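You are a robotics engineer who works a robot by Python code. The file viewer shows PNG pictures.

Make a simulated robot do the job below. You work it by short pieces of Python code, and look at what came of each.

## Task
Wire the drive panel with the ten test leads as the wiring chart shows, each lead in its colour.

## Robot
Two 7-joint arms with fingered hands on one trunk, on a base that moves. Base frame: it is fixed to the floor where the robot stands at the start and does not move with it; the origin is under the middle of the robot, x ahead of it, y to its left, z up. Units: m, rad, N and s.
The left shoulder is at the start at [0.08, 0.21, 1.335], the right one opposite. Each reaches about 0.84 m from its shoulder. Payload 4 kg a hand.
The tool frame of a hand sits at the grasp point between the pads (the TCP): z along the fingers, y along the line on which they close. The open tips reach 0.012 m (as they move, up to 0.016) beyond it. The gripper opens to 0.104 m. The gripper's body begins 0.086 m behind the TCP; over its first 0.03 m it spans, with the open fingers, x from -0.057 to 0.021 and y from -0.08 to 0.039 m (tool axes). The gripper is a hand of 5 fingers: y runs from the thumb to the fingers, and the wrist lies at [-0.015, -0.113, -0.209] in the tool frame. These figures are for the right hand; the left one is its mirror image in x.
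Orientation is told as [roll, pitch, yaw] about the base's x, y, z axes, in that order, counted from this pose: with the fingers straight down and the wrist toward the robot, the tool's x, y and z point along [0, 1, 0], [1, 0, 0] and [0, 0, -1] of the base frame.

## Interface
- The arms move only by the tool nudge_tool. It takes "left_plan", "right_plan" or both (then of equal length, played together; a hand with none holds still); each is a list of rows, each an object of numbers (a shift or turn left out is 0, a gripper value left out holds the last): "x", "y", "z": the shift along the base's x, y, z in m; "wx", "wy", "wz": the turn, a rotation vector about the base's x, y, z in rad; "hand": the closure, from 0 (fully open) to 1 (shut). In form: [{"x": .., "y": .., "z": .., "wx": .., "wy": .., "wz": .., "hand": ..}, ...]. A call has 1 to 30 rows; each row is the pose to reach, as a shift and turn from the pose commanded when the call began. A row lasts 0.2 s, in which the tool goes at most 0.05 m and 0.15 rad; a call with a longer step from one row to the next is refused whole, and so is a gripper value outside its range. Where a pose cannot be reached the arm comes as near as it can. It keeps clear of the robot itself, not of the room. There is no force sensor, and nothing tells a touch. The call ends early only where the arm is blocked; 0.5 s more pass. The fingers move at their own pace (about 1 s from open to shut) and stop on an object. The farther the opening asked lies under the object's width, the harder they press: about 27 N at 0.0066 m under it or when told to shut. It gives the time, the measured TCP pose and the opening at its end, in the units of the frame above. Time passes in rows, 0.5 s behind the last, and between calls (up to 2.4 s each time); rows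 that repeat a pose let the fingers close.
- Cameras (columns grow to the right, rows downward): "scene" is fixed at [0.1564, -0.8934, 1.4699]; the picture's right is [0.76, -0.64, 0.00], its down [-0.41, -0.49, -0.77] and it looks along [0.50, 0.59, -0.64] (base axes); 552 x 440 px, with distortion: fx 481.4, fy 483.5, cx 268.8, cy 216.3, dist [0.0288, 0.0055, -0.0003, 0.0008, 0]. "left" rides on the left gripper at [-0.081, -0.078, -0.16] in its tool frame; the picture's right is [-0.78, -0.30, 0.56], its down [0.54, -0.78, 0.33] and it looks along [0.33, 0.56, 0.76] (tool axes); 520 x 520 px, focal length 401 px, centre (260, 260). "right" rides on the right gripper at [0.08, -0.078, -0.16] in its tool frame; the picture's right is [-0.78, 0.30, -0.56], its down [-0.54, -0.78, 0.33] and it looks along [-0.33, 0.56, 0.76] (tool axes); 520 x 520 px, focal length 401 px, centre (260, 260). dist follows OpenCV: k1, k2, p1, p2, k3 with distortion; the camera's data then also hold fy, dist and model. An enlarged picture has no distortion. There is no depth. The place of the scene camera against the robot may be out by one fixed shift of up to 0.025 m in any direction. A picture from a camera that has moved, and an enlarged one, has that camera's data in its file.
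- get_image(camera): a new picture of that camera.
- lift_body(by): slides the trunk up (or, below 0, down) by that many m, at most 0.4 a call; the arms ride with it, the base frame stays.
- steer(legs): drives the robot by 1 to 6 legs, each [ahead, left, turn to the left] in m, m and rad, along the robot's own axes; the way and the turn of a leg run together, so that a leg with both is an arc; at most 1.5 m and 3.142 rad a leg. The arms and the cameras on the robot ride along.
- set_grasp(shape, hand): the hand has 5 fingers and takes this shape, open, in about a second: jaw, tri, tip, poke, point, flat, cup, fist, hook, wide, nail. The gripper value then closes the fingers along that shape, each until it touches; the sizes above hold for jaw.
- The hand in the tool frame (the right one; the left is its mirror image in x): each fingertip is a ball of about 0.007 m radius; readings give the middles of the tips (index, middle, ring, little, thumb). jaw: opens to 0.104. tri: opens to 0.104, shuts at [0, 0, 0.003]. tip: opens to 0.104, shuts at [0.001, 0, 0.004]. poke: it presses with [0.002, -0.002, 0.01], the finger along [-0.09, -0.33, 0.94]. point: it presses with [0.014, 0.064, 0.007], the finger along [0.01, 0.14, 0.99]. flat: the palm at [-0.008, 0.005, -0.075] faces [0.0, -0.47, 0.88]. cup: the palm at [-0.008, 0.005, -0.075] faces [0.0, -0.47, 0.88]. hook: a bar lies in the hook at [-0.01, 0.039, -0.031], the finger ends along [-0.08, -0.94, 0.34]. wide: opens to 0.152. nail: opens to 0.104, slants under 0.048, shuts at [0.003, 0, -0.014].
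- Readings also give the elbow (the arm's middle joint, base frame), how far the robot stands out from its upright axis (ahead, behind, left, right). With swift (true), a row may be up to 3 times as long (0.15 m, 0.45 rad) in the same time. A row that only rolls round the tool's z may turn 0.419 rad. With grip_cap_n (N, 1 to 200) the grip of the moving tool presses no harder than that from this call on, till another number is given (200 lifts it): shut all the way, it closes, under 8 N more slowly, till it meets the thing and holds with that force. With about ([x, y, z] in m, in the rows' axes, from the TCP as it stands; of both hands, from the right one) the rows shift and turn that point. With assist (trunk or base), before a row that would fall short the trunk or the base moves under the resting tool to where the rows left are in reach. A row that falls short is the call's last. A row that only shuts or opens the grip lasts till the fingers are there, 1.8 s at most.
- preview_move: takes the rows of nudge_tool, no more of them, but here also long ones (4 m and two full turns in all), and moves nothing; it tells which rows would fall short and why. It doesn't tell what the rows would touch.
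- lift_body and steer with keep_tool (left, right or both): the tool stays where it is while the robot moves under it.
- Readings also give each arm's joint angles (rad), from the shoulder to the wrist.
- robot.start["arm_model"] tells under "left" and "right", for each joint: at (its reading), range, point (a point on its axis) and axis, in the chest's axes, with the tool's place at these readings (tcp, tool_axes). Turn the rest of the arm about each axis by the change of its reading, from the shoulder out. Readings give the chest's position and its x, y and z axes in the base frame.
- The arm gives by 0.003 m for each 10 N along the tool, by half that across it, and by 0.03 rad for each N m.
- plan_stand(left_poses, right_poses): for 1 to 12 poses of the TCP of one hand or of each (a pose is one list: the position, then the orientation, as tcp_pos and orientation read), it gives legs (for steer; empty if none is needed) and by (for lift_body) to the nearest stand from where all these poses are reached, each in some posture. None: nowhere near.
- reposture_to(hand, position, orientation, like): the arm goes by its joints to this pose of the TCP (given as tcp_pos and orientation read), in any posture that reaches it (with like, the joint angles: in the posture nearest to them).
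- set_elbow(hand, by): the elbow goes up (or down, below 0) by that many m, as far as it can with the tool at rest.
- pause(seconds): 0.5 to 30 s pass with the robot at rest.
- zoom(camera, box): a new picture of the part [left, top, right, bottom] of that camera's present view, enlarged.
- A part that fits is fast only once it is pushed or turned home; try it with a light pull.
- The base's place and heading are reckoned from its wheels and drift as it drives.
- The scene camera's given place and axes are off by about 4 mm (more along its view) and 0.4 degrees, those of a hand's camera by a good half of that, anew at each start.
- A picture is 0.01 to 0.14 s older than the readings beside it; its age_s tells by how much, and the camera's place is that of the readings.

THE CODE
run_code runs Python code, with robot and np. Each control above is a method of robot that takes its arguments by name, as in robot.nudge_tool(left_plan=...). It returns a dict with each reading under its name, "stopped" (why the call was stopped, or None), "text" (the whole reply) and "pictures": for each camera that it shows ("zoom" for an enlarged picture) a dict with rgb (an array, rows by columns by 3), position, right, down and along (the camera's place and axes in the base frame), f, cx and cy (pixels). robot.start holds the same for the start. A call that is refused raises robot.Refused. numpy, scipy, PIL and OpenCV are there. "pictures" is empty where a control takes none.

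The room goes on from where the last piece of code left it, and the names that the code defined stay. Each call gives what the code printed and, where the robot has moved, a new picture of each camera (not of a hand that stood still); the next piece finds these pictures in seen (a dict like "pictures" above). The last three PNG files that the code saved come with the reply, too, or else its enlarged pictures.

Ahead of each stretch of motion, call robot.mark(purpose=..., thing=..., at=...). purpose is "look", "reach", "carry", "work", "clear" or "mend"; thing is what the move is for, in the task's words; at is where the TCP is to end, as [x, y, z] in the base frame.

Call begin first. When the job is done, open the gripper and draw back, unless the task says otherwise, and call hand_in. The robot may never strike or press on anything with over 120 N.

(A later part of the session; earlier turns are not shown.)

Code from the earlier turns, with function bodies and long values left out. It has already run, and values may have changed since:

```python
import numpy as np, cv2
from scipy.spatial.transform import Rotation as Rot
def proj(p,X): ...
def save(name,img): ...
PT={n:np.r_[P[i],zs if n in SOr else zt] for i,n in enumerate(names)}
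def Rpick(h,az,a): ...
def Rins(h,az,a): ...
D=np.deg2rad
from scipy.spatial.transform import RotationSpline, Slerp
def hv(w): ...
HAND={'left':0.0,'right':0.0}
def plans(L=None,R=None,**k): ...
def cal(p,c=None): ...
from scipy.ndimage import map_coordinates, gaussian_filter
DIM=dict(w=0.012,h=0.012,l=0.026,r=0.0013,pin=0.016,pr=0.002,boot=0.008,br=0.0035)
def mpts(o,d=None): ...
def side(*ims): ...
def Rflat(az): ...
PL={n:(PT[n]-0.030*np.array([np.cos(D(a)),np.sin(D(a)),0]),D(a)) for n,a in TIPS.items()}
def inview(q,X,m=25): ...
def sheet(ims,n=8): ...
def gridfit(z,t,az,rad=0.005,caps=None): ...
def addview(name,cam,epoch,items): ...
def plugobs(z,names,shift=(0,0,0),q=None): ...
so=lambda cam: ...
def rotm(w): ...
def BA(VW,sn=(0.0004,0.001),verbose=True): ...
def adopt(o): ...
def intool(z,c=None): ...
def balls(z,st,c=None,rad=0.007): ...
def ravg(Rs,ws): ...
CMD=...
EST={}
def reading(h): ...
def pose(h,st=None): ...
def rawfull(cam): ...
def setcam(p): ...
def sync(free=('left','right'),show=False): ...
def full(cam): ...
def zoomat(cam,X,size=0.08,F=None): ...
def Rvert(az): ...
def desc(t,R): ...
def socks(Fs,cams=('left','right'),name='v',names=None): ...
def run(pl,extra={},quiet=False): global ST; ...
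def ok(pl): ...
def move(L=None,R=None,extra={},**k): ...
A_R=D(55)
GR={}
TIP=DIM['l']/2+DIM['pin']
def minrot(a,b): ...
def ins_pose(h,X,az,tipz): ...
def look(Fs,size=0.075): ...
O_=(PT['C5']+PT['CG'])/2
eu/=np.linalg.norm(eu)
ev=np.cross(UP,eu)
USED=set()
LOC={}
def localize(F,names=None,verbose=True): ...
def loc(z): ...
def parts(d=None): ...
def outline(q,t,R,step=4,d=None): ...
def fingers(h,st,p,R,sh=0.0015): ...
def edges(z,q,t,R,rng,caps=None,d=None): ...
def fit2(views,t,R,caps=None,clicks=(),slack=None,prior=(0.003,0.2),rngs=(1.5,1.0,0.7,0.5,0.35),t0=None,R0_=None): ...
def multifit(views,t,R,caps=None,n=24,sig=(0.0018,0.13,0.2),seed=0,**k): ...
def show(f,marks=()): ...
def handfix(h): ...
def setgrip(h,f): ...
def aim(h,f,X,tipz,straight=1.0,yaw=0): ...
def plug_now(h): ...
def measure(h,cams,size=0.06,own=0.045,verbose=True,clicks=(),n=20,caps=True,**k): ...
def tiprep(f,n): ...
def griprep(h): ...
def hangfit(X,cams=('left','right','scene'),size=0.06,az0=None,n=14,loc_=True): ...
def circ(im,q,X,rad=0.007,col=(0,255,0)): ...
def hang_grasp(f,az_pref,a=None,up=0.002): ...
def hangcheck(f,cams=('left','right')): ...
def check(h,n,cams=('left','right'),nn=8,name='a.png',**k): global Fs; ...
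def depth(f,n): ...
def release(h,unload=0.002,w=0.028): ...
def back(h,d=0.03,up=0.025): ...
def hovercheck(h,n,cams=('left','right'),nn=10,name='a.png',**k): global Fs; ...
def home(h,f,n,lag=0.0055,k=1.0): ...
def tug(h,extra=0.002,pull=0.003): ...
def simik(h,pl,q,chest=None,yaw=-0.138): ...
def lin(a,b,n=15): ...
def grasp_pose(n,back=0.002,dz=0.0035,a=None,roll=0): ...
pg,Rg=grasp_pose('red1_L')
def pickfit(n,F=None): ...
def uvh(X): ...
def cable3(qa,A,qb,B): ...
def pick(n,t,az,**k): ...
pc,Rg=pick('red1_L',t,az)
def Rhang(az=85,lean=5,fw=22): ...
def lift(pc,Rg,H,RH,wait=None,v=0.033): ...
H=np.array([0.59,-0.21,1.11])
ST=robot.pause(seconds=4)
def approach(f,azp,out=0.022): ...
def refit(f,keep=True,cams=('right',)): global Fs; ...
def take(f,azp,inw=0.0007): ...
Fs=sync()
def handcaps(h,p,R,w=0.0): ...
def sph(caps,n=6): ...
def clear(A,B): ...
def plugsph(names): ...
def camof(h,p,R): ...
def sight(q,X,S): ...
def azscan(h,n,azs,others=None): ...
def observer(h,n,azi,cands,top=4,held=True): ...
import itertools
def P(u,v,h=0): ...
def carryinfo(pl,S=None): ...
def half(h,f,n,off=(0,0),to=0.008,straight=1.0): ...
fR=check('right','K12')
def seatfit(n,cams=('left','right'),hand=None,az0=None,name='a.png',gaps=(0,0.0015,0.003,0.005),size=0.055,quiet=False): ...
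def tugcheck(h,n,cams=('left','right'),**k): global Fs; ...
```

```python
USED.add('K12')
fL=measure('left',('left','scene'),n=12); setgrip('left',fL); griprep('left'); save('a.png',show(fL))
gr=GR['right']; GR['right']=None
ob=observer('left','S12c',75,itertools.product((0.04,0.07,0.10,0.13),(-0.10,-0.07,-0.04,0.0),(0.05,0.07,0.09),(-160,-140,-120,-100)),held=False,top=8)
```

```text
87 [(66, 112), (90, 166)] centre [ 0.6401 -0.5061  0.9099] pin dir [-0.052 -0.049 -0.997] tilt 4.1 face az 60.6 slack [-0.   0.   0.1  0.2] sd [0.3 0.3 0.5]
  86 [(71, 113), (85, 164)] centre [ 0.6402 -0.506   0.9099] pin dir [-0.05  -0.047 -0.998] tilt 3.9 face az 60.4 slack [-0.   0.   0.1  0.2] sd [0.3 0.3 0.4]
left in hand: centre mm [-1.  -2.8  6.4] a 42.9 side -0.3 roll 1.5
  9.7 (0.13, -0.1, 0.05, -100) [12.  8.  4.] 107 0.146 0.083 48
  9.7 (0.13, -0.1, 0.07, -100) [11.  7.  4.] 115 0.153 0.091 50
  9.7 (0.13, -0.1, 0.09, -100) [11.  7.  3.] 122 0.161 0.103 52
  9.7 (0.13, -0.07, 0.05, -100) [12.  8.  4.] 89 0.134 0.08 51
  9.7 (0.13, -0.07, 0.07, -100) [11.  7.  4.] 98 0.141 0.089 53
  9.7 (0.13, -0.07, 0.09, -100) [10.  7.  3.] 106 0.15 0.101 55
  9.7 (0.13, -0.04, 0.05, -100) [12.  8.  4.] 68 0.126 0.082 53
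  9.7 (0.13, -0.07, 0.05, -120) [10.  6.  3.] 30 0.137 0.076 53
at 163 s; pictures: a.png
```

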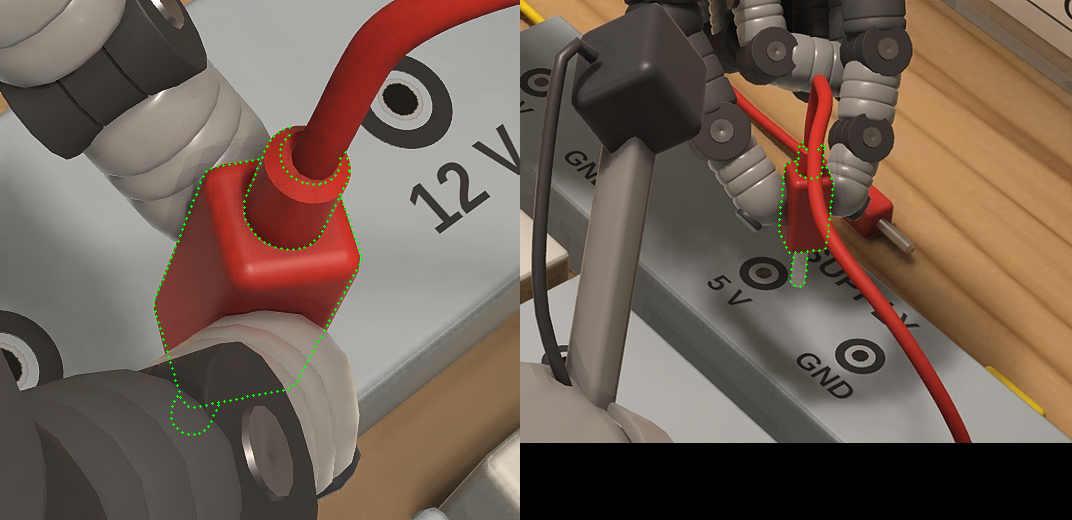

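```python
def handoff(h,n,az,obs,via=None,tip=0.006,bk=(0.03,0.02),v=0.022):
    """the other hand lets go and draws back to watch; hand h carries its plug over socket n"""
    o='left' if h=='right' else 'right'; du,dv,dz,azo=obs
    pv=PT[n]+du*eu+dv*ev+[0,0,dz+0.03]; Rv=Rins(o,D(azo),A_R); p1,R1=ins_pose(h,PT[n],D(az),tip)
    p0,R0_=CMD[o]; robot.mark(purpose='clear',thing='seated plug',at=list(pv)); release(o); GR[o]=None
    W={o:[back(o,*bk),(pv,Rv,None)],h:(via or [])+[(p1+[0,0,0.012]+(CMD[h][0]-p1)*[0.15,0.15,0],R1,1.0),(p1,R1,1.0,0.008)]}
    pl=plans(L=W['left'],R=W['right'],v=v); carryinfo(pl,plugsph(USED))
    if not ok(pl): raise RuntimeError('reach')
    robot.mark(purpose='carry',thing='test lead to socket '+n,at=list(p1)); return run(pl)
r=handoff('left','S12c',72,(0.09,-0.10,0.05,-115))
fL=hovercheck('left','S12c',nn=14)
```

```text
boots apart 0.000..0.000; hands 0.108; plugs L 0.030 R -0.004; over panel L 0.006 R 0.011
left 10 rows; at [ 0.6624 -0.579   0.8809] err mm [1.  0.2 0.6] rot [-0.002 -0.001  0.003] w 0.0089 q [-0.84  0.73  0.55  0.86  0.34 -0.7   0.2 ] elbow [ 0.35 -0.23  1.01]
right 10 rows; at [ 0.5496 -0.6636  0.9217] err mm [-0.7  1.7 -0.2] rot [0.002 0.004 0.   ] w 0.0307 q [ 0.29  0.28  0.56  1.74  0.64 -1.61 -0.2 ] elbow [ 0.25 -0.5   0.95]
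sockets seen {'left': 1, 'right': 4} tips [-0.0013  0.0087  0.0044  0.0001 -0.0138  0.002 ]
  110 [(65, 111), (111, 153)] centre [ 0.6573 -0.5834  0.877 ] pin dir [-0.03  -0.034 -0.999] tilt 2.6 face az 69.3 slack [-0.1  0.   0.1 -0. ] sd [0.3 0.2 0.3]
  109 [(65, 111), (110, 153)] centre [ 0.6574 -0.5834  0.877 ] pin dir [-0.029 -0.033 -0.999] tilt 2.5 face az 69.5 slack [-0.1  0.   0.1 -0. ] sd [0.3 0.2 0.3]
tip - S12c mm [-0.6 -0.9  6.4] tilt 2.6
left in hand: centre mm [-1.3 -3.   6.3] a 45.2 side -1.3 roll 2.8
at 167 s; pictures: scene, right, left, a.png
```

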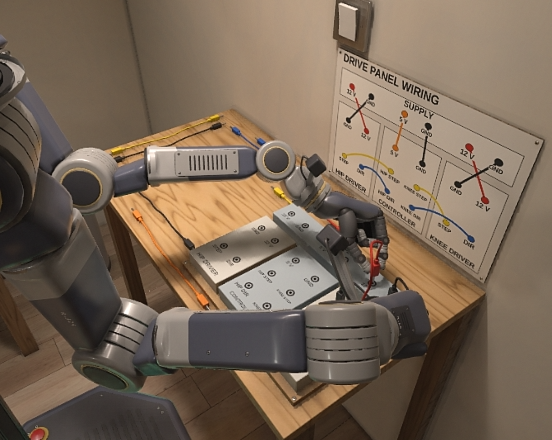

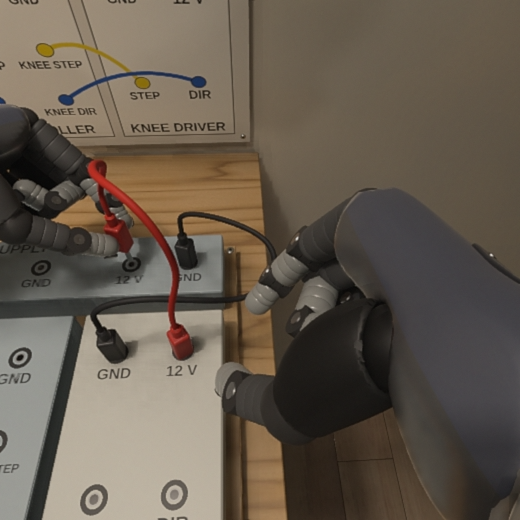

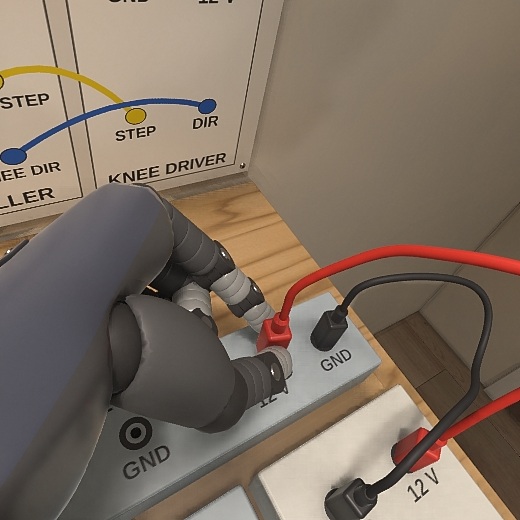

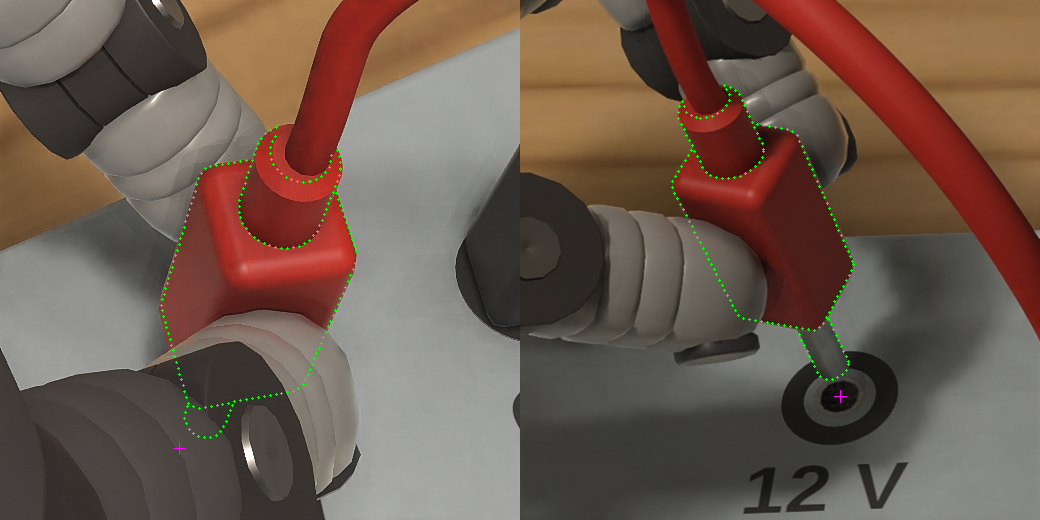

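```python
def push(h,f,n,cams=('left','right'),lag=0.0075,off=(0,0)):
    global Fs
    half(h,f,n,off); f=check(h,n,cams,name='a.png'); d=f['t']+TIP*f['R'][:,0]-PT[n]
    if d[2]>-0.0028 or np.hypot(d[0],d[1])>0.002 or f['R'][2,0]>-np.cos(D(7)): print('NOT ENTERED?'); return f,False
    home(h,f,n,lag=lag,k=0.7); Fs=sync(free=[x for x in ('left','right') if x!=h])
    for c in cams: localize(Fs[c],verbose=False)
    print('hand - cmd mm',np.round((handfix(h)[0]-CMD[h][0])*1000,1),'tips',np.array(ST[h+'_fingertips'])[[0,4]].ravel())
    return seatfit(n,cams,h,name='b.png'),True
f,g=push('left',fL,'S12c',lag=0.008,off=(-0.0005,0))
```

```text
left 5 rows; at [ 0.6623 -0.5789  0.8695] err mm [1.5 0.6 3.2] rot [-0.004  0.     0.002] w 0.0088 q [-0.84  0.73  0.53  0.83  0.31 -0.66  0.2 ] elbow [ 0.35 -0.23  1.01]
hand - cmd mm [0.6 0.5 2.3] tips [-0.0013  0.0087  0.0044 -0.0013 -0.013   0.0017]
  99 [(73, 109), (91, 148)] centre [ 0.6573 -0.5835  0.8658] pin dir [-0.025  0.006 -1.   ] tilt 1.5 face az 69.9 slack [-0.1 -0.1  0.   0.1] sd [0.3 0.2 0.3]
  99 [(69, 108), (93, 147)] centre [ 0.6574 -0.5835  0.8658] pin dir [-0.023  0.003 -1.   ] tilt 1.3 face az 70.0 slack [-0.  -0.1  0.   0.1] sd [0.3 0.2 0.3]
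tip - S12c mm [-0.5  0.1 -4.8] tilt 1.5
left in hand: centre mm [-2.  -2.5  5.8] a 45.1 side -2.8 roll 2.3
side mm [-0.2  0.  -0. ] down mm 17.1
left 6 rows; at [ 0.6625 -0.5773  0.8565] err mm [1.9 2.2 7.3] rot [-0.009 -0.002  0.003] w 0.0073 q [-0.83  0.73  0.53  0.78  0.35 -0.62  0.15] elbow [ 0.35 -0.23  1.01]
hand - cmd mm [1.5 1.4 6.9] tips [-0.0003  0.008   0.004  -0.0018 -0.0136  0.0033]
S12c gap mm [(np.float64(1.2), 14), (np.float64(1.4), 7), (np.float64(1.5), 0)] [(27, 113), (58, 146)] slack [-0.6 -0.1  0.4 -0.2]
at 170 s; pictures: scene, left, a.png, b.png
```

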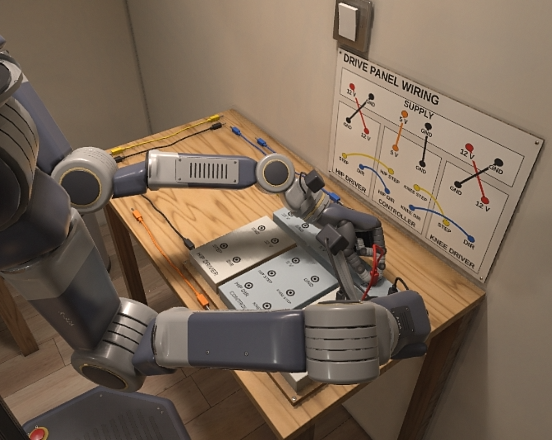

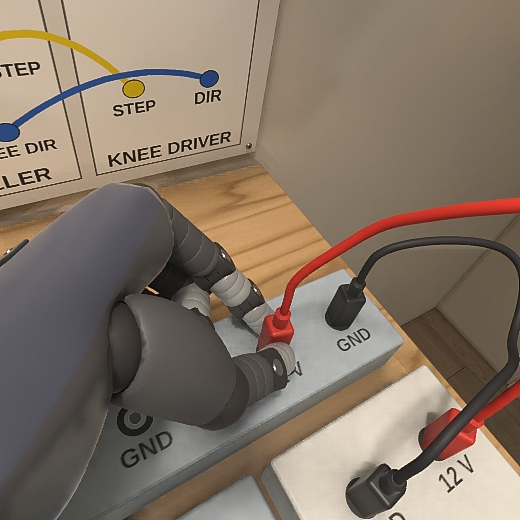

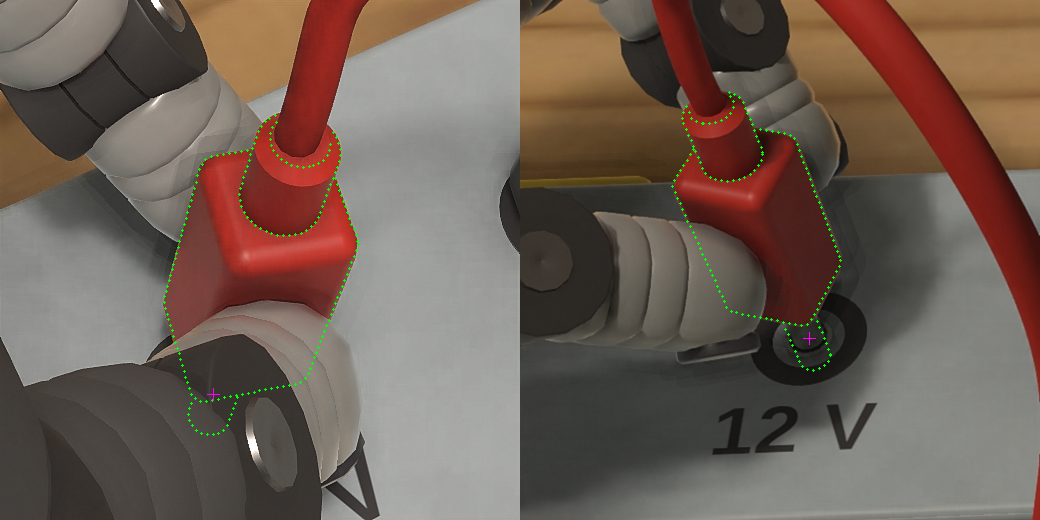

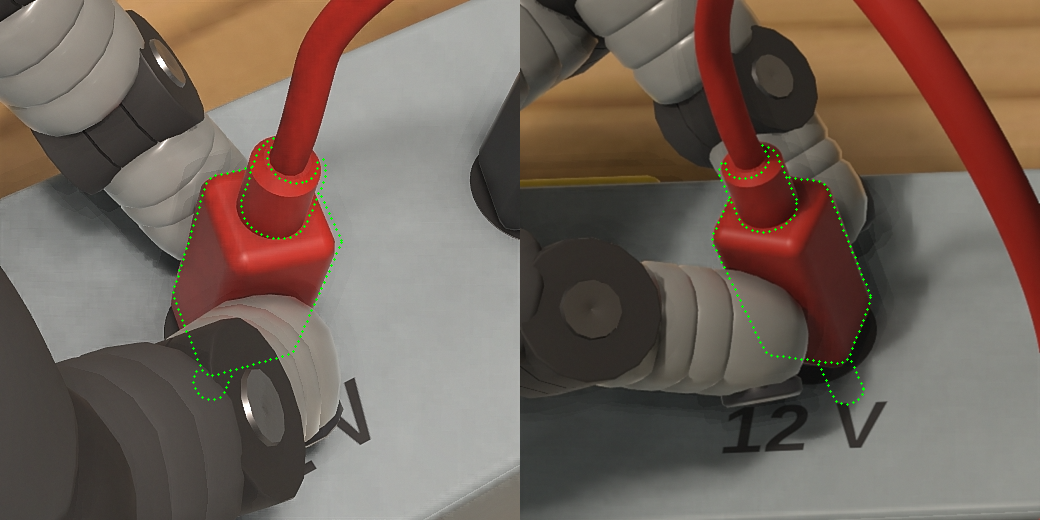

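```python
f=tugcheck('left','S12c',extra=0.0025)
```

```text
left 4 rows; at [ 0.6621 -0.5782  0.858 ] err mm [ 0.3  0.2 -1. ] rot [ 0.003  0.003 -0.001] w 0.0066 q [-0.84  0.73  0.56  0.81  0.32 -0.65  0.16] elbow [ 0.35 -0.23  1.01]
hand - cmd mm [-0.3  0.1 -0.6] tips [-0.0003  0.008   0.004   0.     -0.0127  0.0034]
S12c gap mm [(np.float64(0.8), 50), (np.float64(0.9), 46), (np.float64(0.7), 35)] [(58, 109), (60, 146)] slack [-0.4  0.1 -0.3 -0.1]
at 171 s; pictures: scene, a.png
```

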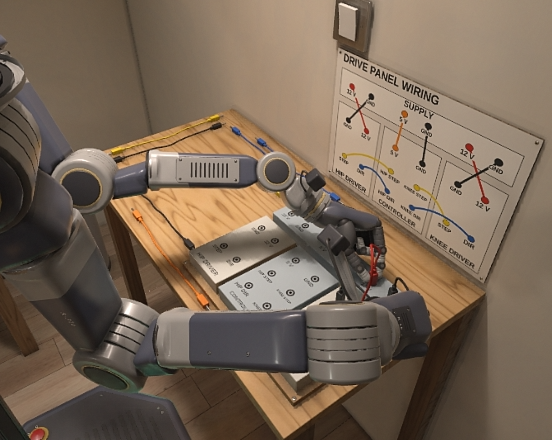

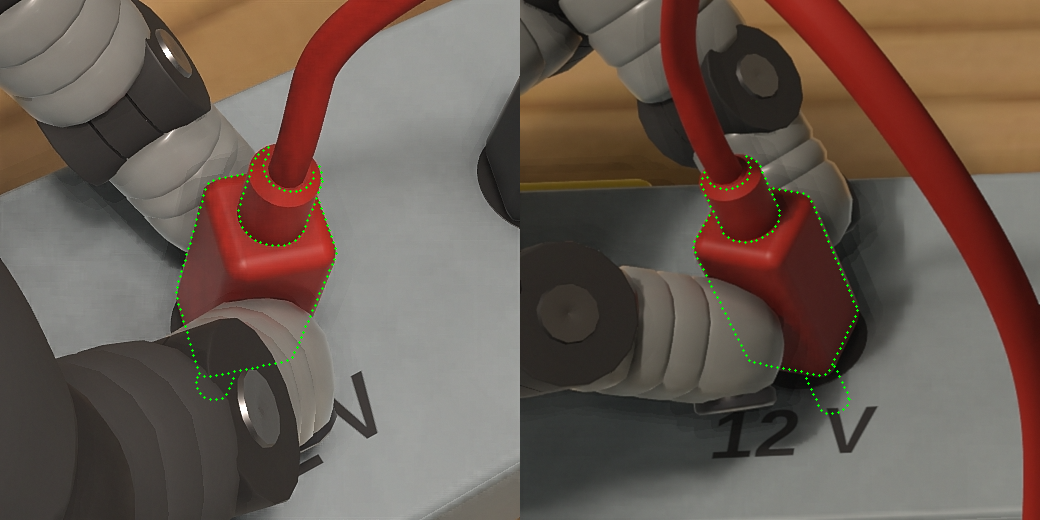

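```python
USED.add('S12c')
def fetch(n,wr,wl_mid=None,h='left',bk=(0.03,0.025),hover=0.025,w=0.028,**k):
    global Fs,pg,Rg
    pg,Rg=grasp_pose(n,**k)
    if h:
        robot.mark(purpose='clear',thing='seated plug',at=list(back(h,*bk)[0])); release(h); GR[h]=None
    wl=([back('left',*bk)] if h=='left' else [])+wl_mid+[(pg+[0,0,hover],Rg,hv(w),0.025)]
    if h=='right': wr=[back('right',*bk)]+wr
    pl=plans(L=wl,R=wr,v=0.042,w=0.13); carryinfo(pl)
    if not ok(pl): raise RuntimeError('reach')
    robot.mark(purpose='reach',thing='test lead '+n,at=list(pg)); run(pl)
    Fs=sync(); return pickfit(n)
WAIT=(np.array([0.525,-0.375,0.945]),Rins('right',D(-125),A_R),hv(0.03))
t,az=fetch('blk1_L',[(np.array([0.515,-0.65,0.95]),CMD['right'][1],None,0.01),(np.array([0.50,-0.52,0.965]),WAIT[1],None,0.02),WAIT],
  [(np.array([0.62,-0.38,0.96]),Rpick('left',D(80),D(-10)),None),(np.array([0.52,-0.07,0.90]),Rpick('left',PL['blk1_L'][1],D(42)),None)],dz=0.003)
```

```text
boots apart 0.000..0.000; hands 0.128; plugs L -0.006 R 0.051; over panel L -0.017 R 0.071
left 23 rows; at [0.4976 0.013  0.8356] err mm [1.3 0.3 0.7] rot [-0.002 -0.002 -0.001] w 0.026 q [-0.91 -0.54  0.32  1.97 -0.87 -1.44  0.53] elbow [0.16 0.07 1.  ]
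right 23 rows; at [ 0.526  -0.375   0.9459] err mm [1.  0.  0.9] rot [-0.007  0.001  0.004] w 0.0323 q [-0.22 -0.21 -0.26  2.25 -0.28 -1.22  1.12] elbow [ 0.11 -0.5   0.96]
blk1_L seen at [0.4974 0.0194 0.805 ] az 88.7 vs map mm [0.8 1.8 0. ] az 87.0
at 179 s; pictures: scene, right, left, a.png
```

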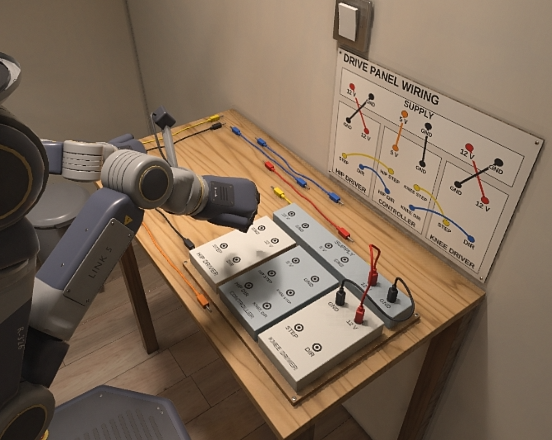

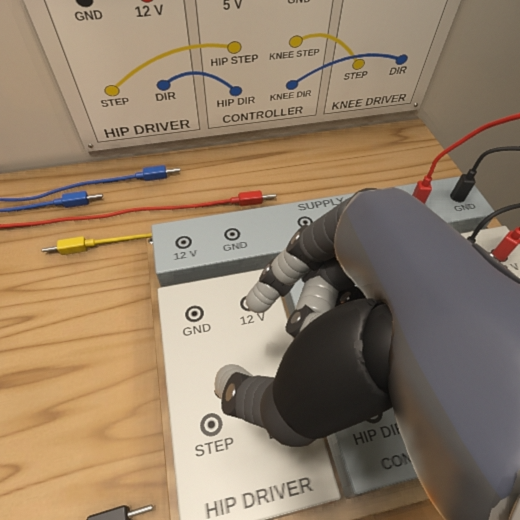

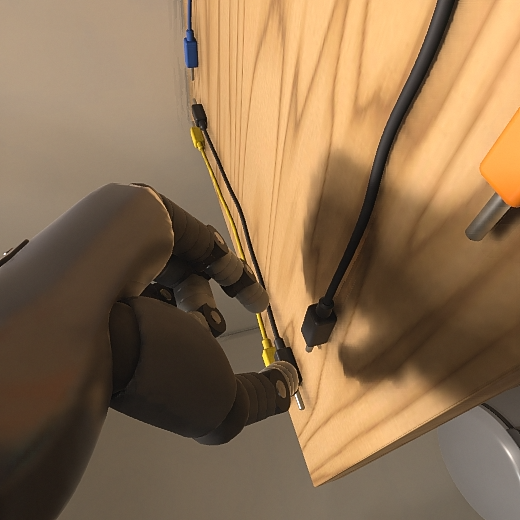

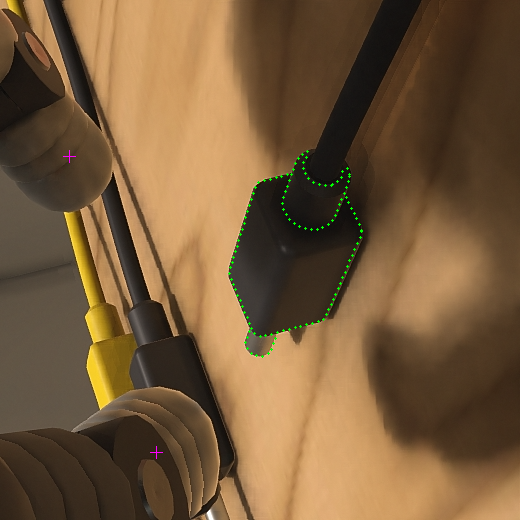

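```python
BM=np.array([0.0004,-0.0015,0.0035])
def pick(n,t,az,cap=12,**k):
    global Fs
    PL[n]=(t,az); pg,Rg=grasp_pose(n,**k); pc=pg+CMD['left'][0]-EST['left'][0]
    pl=plans(L=[(pc,Rg,HAND['left'])],v=0.009,ease=False); pl['left']+=[(pc,Rg,1.0)]
    r=run(pl,extra=dict(grip_cap_n=cap)); ft=np.array(r['left_fingertips'])[[0,4]]; print(ft.ravel())
    GR['left']=(Rg.T@(t-pg),Rg.T@Rflat(az))
    Fs=sync(free=('right',)); LOC['left']=(O_,np.zeros(6),0)
    f=measure('left',('left',),n=6,prior=(0.001,0.05),sig=(0.001,0.04,0.04)); setgrip('left',f); griprep('left'); save('a.png',show(f))
    if not 0.018<ft[0,1]-ft[1,1]<0.028: raise RuntimeError('no plug in the pinch')
    return pc,Rg
def findhang(col,guess,cams=('right',)):
    global Fs
    Fs=sync()
    for c in ('left','right','scene'): localize(Fs[c],verbose=False)
    X=np.array(guess,float); z=loc(zoomat('right',X,0.11,Fs['right'])); q=z['q']; edges(z,q,X,Rvert(0),1)
    D_=[[np.gradient(gaussian_filter(g,1.0),axis=a) for a in (1,0)] for g in z['_g']]; best=[]
    g=np.arange(-0.04,0.0401,0.0009); ex,ey=q['right'],q['down']; dd=np.array([a*ex+b*ey for a in g for b in g]); ry=(X-q['position'])/np.linalg.norm(X-q['position'])
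    for az in range(0,90,15):
        for dep in (-0.012,0.012):
            t=X+dep*ry; R=Rvert(D(az)); o,_=outline(q,t,R,step=9); o=o[o[:,0]==0]; m=mpts(o); n=o[:,4:6]
            uv=proj(q,(m@R.T+t)[None]+dd[:,None,:]); i=np.clip(uv.astype(int),0,519); G=0
            for gx,gy in D_: G=G+(gx[i[...,1],i[...,0]]*n[:,0]+gy[i[...,1],i[...,0]]*n[:,1])**2
            s=np.minimum(np.sqrt(G),6).mean(1); k=np.argmax(s); best.append((s[k],t+dd[k],az))
    best.sort(key=lambda b:-b[0]); print([(round(b[0],1),np.round(b[1],3).tolist(),b[2]) for b in best[:2]])
    f=hangfit(best[0][1],cams=cams,az0=best[0][2],n=10,loc_=False); save('b.png',show(f)); return f
pc,Rg=pick('blk1_L',t,az,dz=0.003)
H=np.array([0.585,-0.21,1.11])
robot.mark(purpose='carry',thing='black test lead',at=list(H))
r=lift(pc,Rg,H,Rhang(85,8,20))
ST=robot.pause(seconds=4)
fH=findhang('black',H+[-0.035,-0.068,-0.212])
fL=measure('left',('left','scene'),n=12,sig=(0.002,0.12,0.1)); setgrip('left',fL); griprep('left'); save('a.png',show(fL))
```

```text
left 4 rows; at [0.5007 0.0145 0.8097] err mm [ 2.1  0.2 -0.1] rot [ 0.    -0.    -0.006] w 0.0126 q [-0.9  -0.51  0.32  1.87 -0.89 -1.41  0.58] elbow [0.16 0.07 0.99]
[-0.0001  0.015   0.0048  0.0001 -0.0144  0.0035]
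  45 [(74, 116)] centre [0.499  0.0178 0.8053] pin dir [0.021 1.    0.013] tilt 90.7 face az -104.6 slack [-0. -0.] sd [0.6 0.7 0.3]
  45 [(74, 116)] centre [0.499  0.0178 0.8052] pin dir [0.021 1.    0.012] tilt 90.7 face az -109.5 slack [-0. -0.] sd [0.6 0.7 0.3]
left in hand: centre mm [-1.  -1.1  6.3] a 49.3 side -0.4 roll 0.2
Traceback (most recent call last):
  File "code87", line 28, in <module>
    pc,Rg=pick('blk1_L',t,az,dz=0.003)
          ~~~~^^^^^^^^^^^^^^^^^^^^^^^^
  File "code87", line 11, in pick
    if not 0.018<ft[0,1]-ft[1,1]<0.028: raise RuntimeError('no plug in the pinch')
                                        ^^^^^^^^^^^^^^^^^^^^^^^^^^^^^^^^^^^^^^^^^^
RuntimeError: no plug in the pinch
at 181 s; pictures: scene, left, a.png
```

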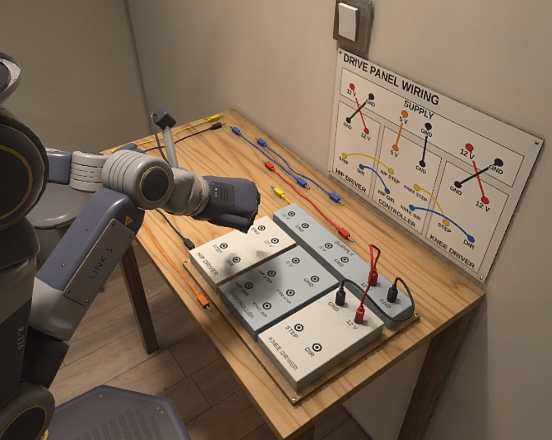

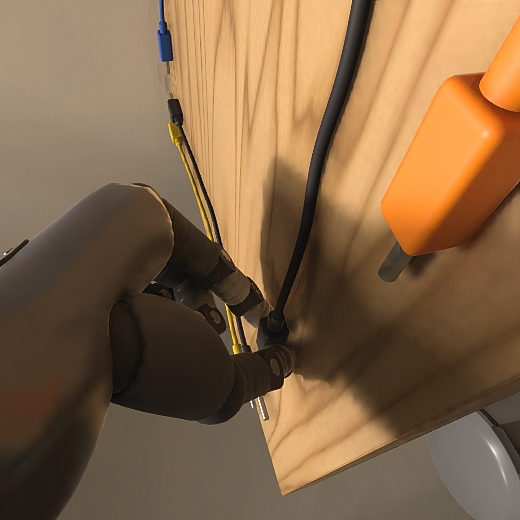

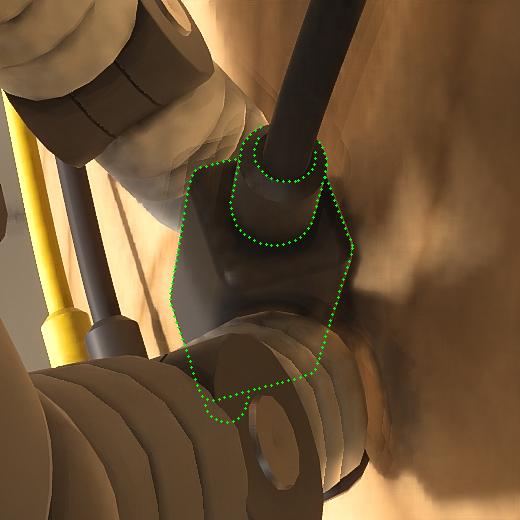

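```python
ST=robot.pause(seconds=0.5); print(ST['left_gripper_width'],np.array(ST['left_fingertips'])[[0,4]].ravel())
Fs=sync(free=('right',))
f=measure('left',('left',),n=6,prior=(0.001,0.05),sig=(0.001,0.04,0.04)); setgrip('left',f); griprep('left'); save('a.png',show(f))
```

```text
0.0062 [-0.0004  0.01    0.0046  0.     -0.011   0.0021]
  44 [(71, 107)] centre [0.4991 0.0172 0.8055] pin dir [-0.022  1.     0.009] tilt 90.5 face az -93.6 slack [-0. -0.] sd [0.6 0.8 0.4]
  44 [(71, 107)] centre [0.4991 0.0172 0.8055] pin dir [-0.024  1.     0.009] tilt 90.5 face az -93.7 slack [-0. -0.] sd [0.6 0.8 0.4]
left in hand: centre mm [-1.1 -0.9  5.6] a 49.5 side -2.8 roll 0.0
at 182 s; pictures: scene, left, a.png
```

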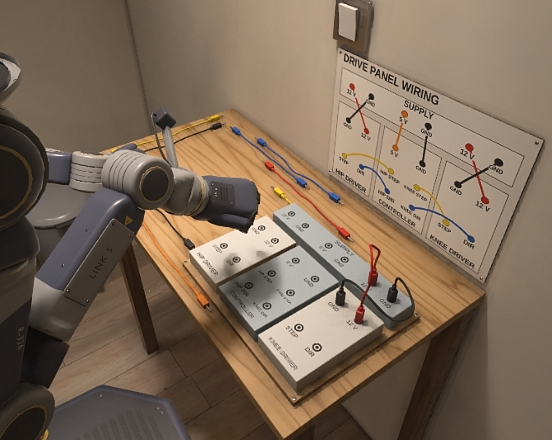

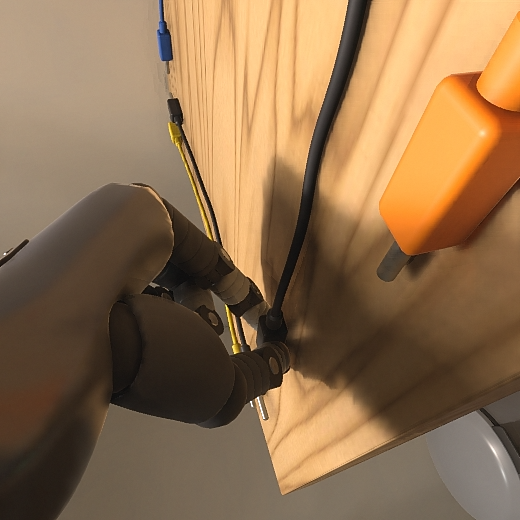

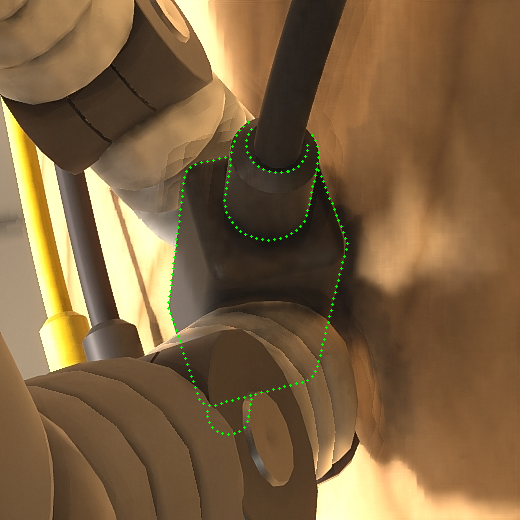

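```python
def pick(n,t,az,cap=12,**k):
    global Fs,ST
    PL[n]=(t,az); pg,Rg=grasp_pose(n,**k); pc=pg+CMD['left'][0]-EST['left'][0]
    pl=plans(L=[(pc,Rg,HAND['left'])],v=0.009,ease=False); pl['left']+=[(pc,Rg,1.0)]
    run(pl,extra=dict(grip_cap_n=cap))
    for i in range(3):
        ft=np.array(ST['left_fingertips'])[[0,4]]
        if ft[0,1]-ft[1,1]>0.0255: ST=robot.pause(seconds=0.6)
    ft=np.array(ST['left_fingertips'])[[0,4]]; print(ft.ravel())
    GR['left']=(Rg.T@(t-pg),Rg.T@Rflat(az))
    Fs=sync(free=('right',)); LOC['left']=(O_,np.zeros(6),0)
    f=measure('left',('left',),n=6,prior=(0.001,0.05),sig=(0.001,0.04,0.04)); setgrip('left',f); griprep('left'); save('c.png',show(f))
    if not 0.018<ft[0,1]-ft[1,1]<0.027: raise RuntimeError('no plug in the pinch')
    return pc,Rg
pc,Rg=CMD['left']
H=np.array([0.585,-0.21,1.11])
robot.mark(purpose='carry',thing='black test lead',at=list(H))
r=lift(pc,Rg,H,Rhang(85,8,20))
ST=robot.pause(seconds=4)
fH=findhang('black',H+[-0.035,-0.068,-0.212])
fL=measure('left',('left','scene'),n=12,sig=(0.002,0.12,0.1)); setgrip('left',fL); griprep('left'); save('a.png',show(fL))
```

```text
left 17 rows; at [ 0.5853 -0.2097  1.11  ] err mm [0.3 0.3 0. ] rot [ 0.002  0.003 -0.002] w 0.004 q [-0.78  0.55  0.47  2.38 -0.41 -1.82 -0.02] elbow [ 0.33 -0.19  0.98]
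[(np.float64(5.6), [0.571, -0.284, 0.9], 60), (np.float64(4.9), [0.571, -0.284, 0.9], 75)]
  83 [(121, 150)] centre [ 0.5692 -0.2845  0.9023] pin dir [ 0.037 -0.029 -0.999] tilt 2.7 face az 64.1 slack [ 0. -0.] sd [0.6 0.4 1.2]
  83 [(120, 150)] centre [ 0.5692 -0.2845  0.9023] pin dir [ 0.038 -0.029 -0.999] tilt 2.7 face az 64.0 slack [ 0. -0.] sd [0.6 0.4 1.2]
hanging: centre [ 0.5692 -0.2845  0.9023] pin dir [ 0.037 -0.029 -0.999] tilt 2.7 face az 64.1 [(121, 150)]
  56 [(63, 110), (49, 116)] centre [ 0.5853 -0.2131  1.1045] pin dir [ 0.299  0.596 -0.745] tilt 41.9 face az 96.8 slack [-0.  -0.   0.1  0.3] sd [0.5 0.3 0.5]
  55 [(62, 110), (50, 117)] centre [ 0.5853 -0.2131  1.1044] pin dir [ 0.299  0.596 -0.745] tilt 41.8 face az 96.7 slack [-0.  -0.   0.1  0.3] sd [0.5 0.3 0.5]
left in hand: centre mm [-2.3 -1.5  5.8] a 45.4 side -1.4 roll 2.5
at 190 s; pictures: scene, left, b.png, a.png
```

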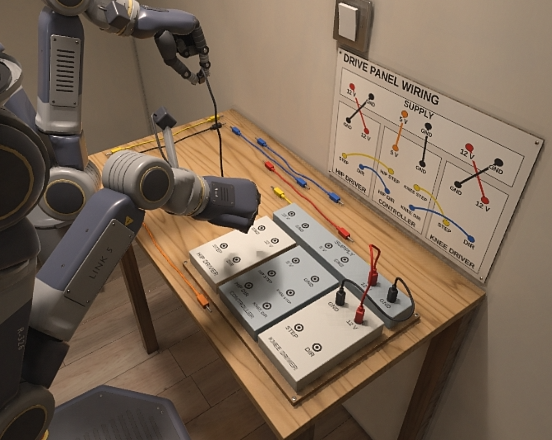

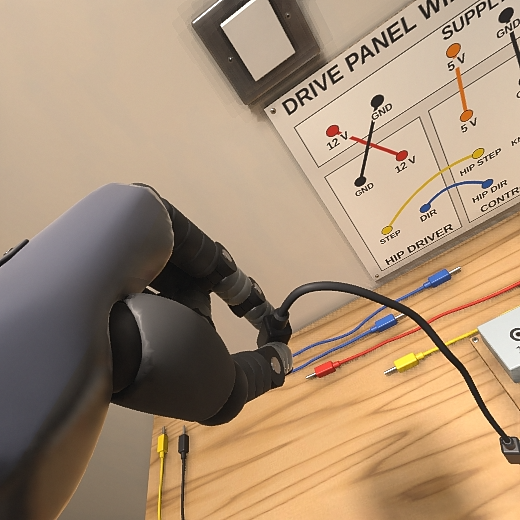

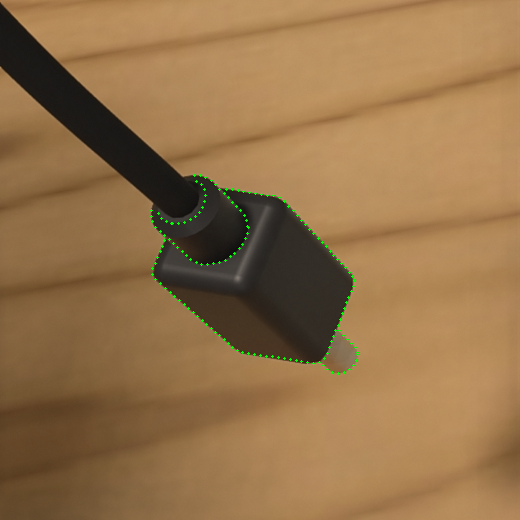

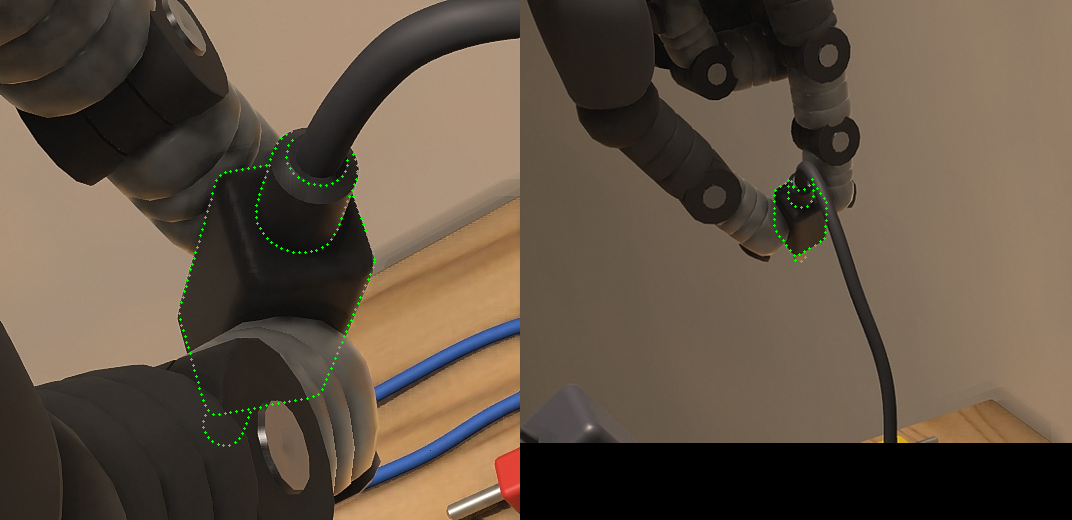

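```python
def grab(fH,azp):
    global Fs,ST
    approach(fH,azp); f2=refit(fH); save('b.png',show(f2))
    if min(s/n for s,n in f2['sc'])<0.42: raise RuntimeError('poor fit')
    take(f2,azp)
    for i in range(3):
        ft=np.array(ST['right_fingertips'])[[0,4]]
        if ft[0,1]-ft[1,1]>0.0255: ST=robot.pause(seconds=0.6)
    Fs=sync(); localize(Fs['right'],verbose=False)
    f=measure('right',('right',),n=10,prior=(0.0012,0.08),sig=(0.001,0.06,0.08)); setgrip('right',f); griprep('right'); save('a.png',show(f)); return f
fR=grab(fH,-130)
azscan('right','CG',(-135,-150,-165,-180)); azscan('left','SGb',(60,75,90),USED|{'CG'})
ob=observer('right','CG',-165,itertools.product((-0.08,-0.10,-0.12,-0.14),(-0.03,0,0.03,0.06),(0.03,0.05),(55,70,85)),top=6)
```

```text
grasp az -116 [ 0.5684 -0.2849  0.9064]
right 4 rows; at [ 0.5593 -0.3044  0.9093] err mm [ 0.5  0.3 -0.1] rot [ 0.003  0.002 -0.002] w 0.0323 q [-0.29 -0.08 -0.35  2.   -0.31 -1.07  1.16] elbow [ 0.15 -0.5   0.95]
  146 [(101, 135), (118, 151)] centre [ 0.5681 -0.2847  0.9025] pin dir [ 0.034 -0.03  -0.999] tilt 2.6 face az 63.2 slack [ 0.   0.1 -0.2 -0.8] sd [0.3 0.2 0.6]
  145 [(101, 135), (117, 151)] centre [ 0.5681 -0.2847  0.9025] pin dir [ 0.034 -0.03  -0.999] tilt 2.6 face az 63.2 slack [ 0.   0.1 -0.2 -0.8] sd [0.3 0.2 0.6]
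plug - ball mid mm: outward 20.7 along pinch 0.3 up -3.9
right 4 rows; at [ 0.5694 -0.2848  0.907 ] err mm [ 0.7  0.8 -0.4] rot [0.005 0.002 0.003] w 0.0095 q [-0.32 -0.02 -0.39  1.93 -0.36 -1.1   1.26] elbow [ 0.17 -0.5   0.94]
[ 0.0017  0.01    0.0046  0.0001 -0.0121  0.0028]
  43 [(69, 101)] centre [ 0.5671 -0.2841  0.902 ] pin dir [ 0.012 -0.037 -0.999] tilt 2.2 face az 65.1 slack [ 0. -0.] sd [0.8 0.4 0.9]
  43 [(69, 101)] centre [ 0.5671 -0.2841  0.902 ] pin dir [ 0.011 -0.036 -0.999] tilt 2.2 face az 65.0 slack [ 0. -0.] sd [0.8 0.3 0.9]
right in hand: centre mm [-2.9 -2.3  3.6] a 53.9 side -0.9 roll 1.8
 az -135 plugs -3 mm, panel 6 mm, reach 0.000/0.69
 az -150 plugs 5 mm, panel 6 mm, reach 0.000/0.69
 az -165 plugs 11 mm, panel 6 mm, reach 0.000/0.74
 az -180 plugs 17 mm, panel 6 mm, reach 0.000/0.58
 az 60 plugs 44 mm, panel 4 mm, reach 0.000/0.81
 az 75 plugs 36 mm, panel 4 mm, reach 0.000/1.01
 az 90 plugs 28 mm, panel 4 mm, reach 0.000/1.06
  6.9 (-0.14, -0.03, 0.03, 55) [ 8.  3. -3.] 154 0.09 0.19 43
  6.7 (-0.14, 0.06, 0.03, 55) [ 8.  2. -3.] 39 0.128 0.189 44
  6.7 (-0.14, -0.03, 0.03, 70) [ 7.  2. -3.] 107 0.094 0.193 44
  6.3 (-0.14, 0, 0.03, 55) [ 7.  2. -4.] 118 0.1 0.19 44
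  6.3 (-0.14, 0.03, 0.03, 55) [ 7.  2. -4.] 80 0.114 0.191 45
  6.2 (-0.14, 0, 0.03, 70) [ 7.  2. -4.] 75 0.101 0.193 45
at 195 s; pictures: scene, right, b.png, a.png
```

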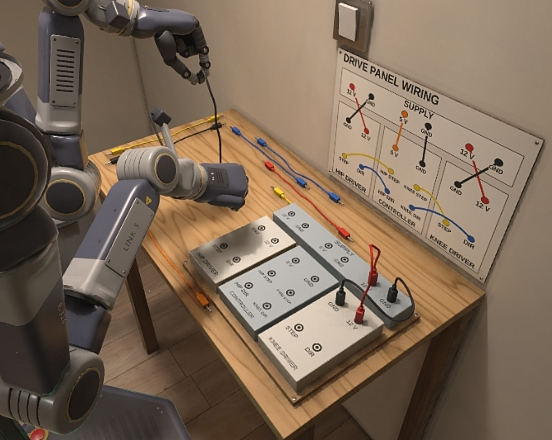

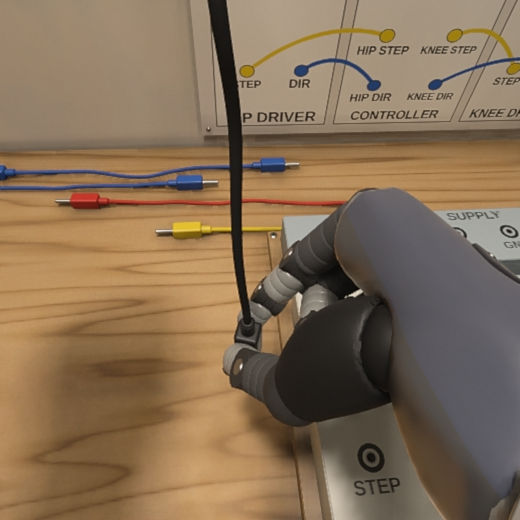

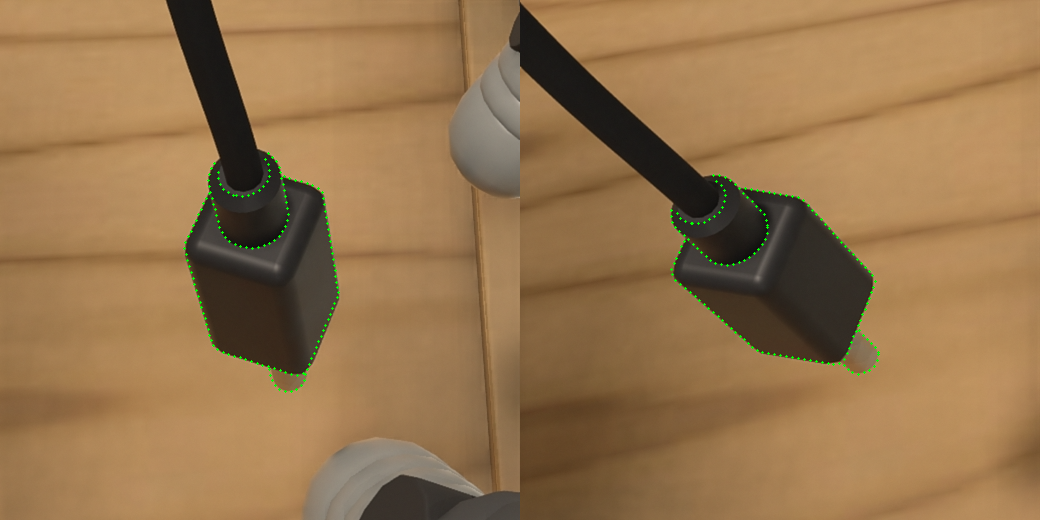

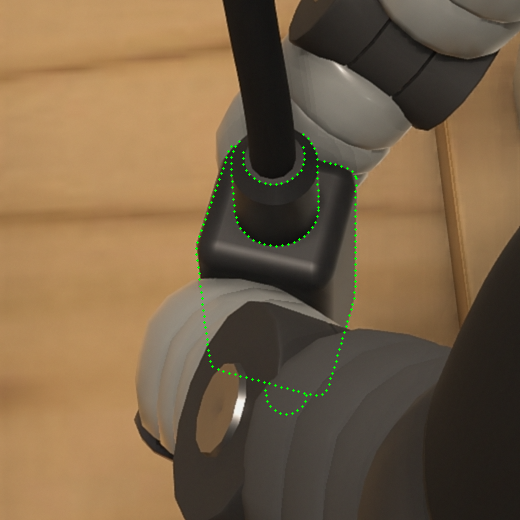

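```python
def carry(n,az,obs,via=(),tip=0.008,v=0.032,lvia=None,go=True):
    du,dv,dz,azo=obs; pR,RR1=ins_pose('right',PT[n],D(az),tip); pL,RL1=ins_pose('left',PT[n]+du*eu+dv*ev,D(azo),dz)
    pr0,Rr0=CMD['right']; pl0,Rl0=CMD['left']; sl=lambda A,B,t:Slerp([0,1],Rot.from_matrix([A,B]))(t).as_matrix()
    wr=[(ins_pose('right',P(u,v_),D(az),z)[0],sl(Rr0,RR1,k),1.0) for u,v_,z,k in via]+[(pR+[-0.012,0,0.012],RR1,1.0,0.02),(pR,RR1,1.0,0.01)]
    wl=(lvia or [(pl0+(pL-pl0)*[0.5,0.35,0.5],sl(Rl0,RL1,0.55),1.0)])+[(pL+[-0.003,0.01,0.02],RL1,1.0),(pL,RL1,1.0,0.012)]
    pl=plans(L=wl,R=wr,v=v); carryinfo(pl)
    if not ok(pl): raise RuntimeError('reach')
    if go: robot.mark(purpose='carry',thing='test lead to socket '+n,at=list(pR)); return run(pl)
r=carry('CG',-165,(-0.13,0.055,0.03,58),via=[(-0.09,-0.035,0.04,0.5)])
fR=hovercheck('right','CG',nn=16)
```

```text
boots apart 0.143..0.201; hands 0.068; plugs L 0.180 R 0.018; over panel L 0.030 R 0.008
left 13 rows; at [ 0.66   -0.383   0.9031] err mm [ 1.2  1.6 -0.1] rot [ 0.001 -0.001  0.001] w 0.0045 q [-0.64  0.57  0.78  1.27  0.55 -1.38 -0.29] elbow [ 0.35 -0.19  0.98]
right 13 rows; at [ 0.5892 -0.5171  0.8838] err mm [-1.  -1.2  0.5] rot [-0.002  0.005 -0.003] w 0.0094 q [-0.11 -0.08 -0.21  1.91 -0.67 -1.23  1.73] elbow [ 0.15 -0.49  0.94]
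sockets seen {'left': 5, 'right': 3} tips [ 0.0017  0.01    0.0046  0.0001 -0.0121  0.0028]
  101 [(113, 151), (52, 104)] centre [ 0.5898 -0.5165  0.8773] pin dir [ 0.013  0.004 -1.   ] tilt 0.8 face az 18.4 slack [-0. -0.  0. -0.] sd [0.2 0.3 0.3]
  101 [(110, 151), (55, 105)] centre [ 0.5898 -0.5165  0.8773] pin dir [ 0.014  0.007 -1.   ] tilt 0.9 face az 18.3 slack [-0. -0.  0.  0.] sd [0.2 0.3 0.3]
tip - CG mm [ 0.7 -2.5  6.7] tilt 0.8
right in hand: centre mm [-3.1 -1.7  4.9] a 54.9 side -1.0 roll 3.5
at 198 s; pictures: scene, right, left, a.png
```

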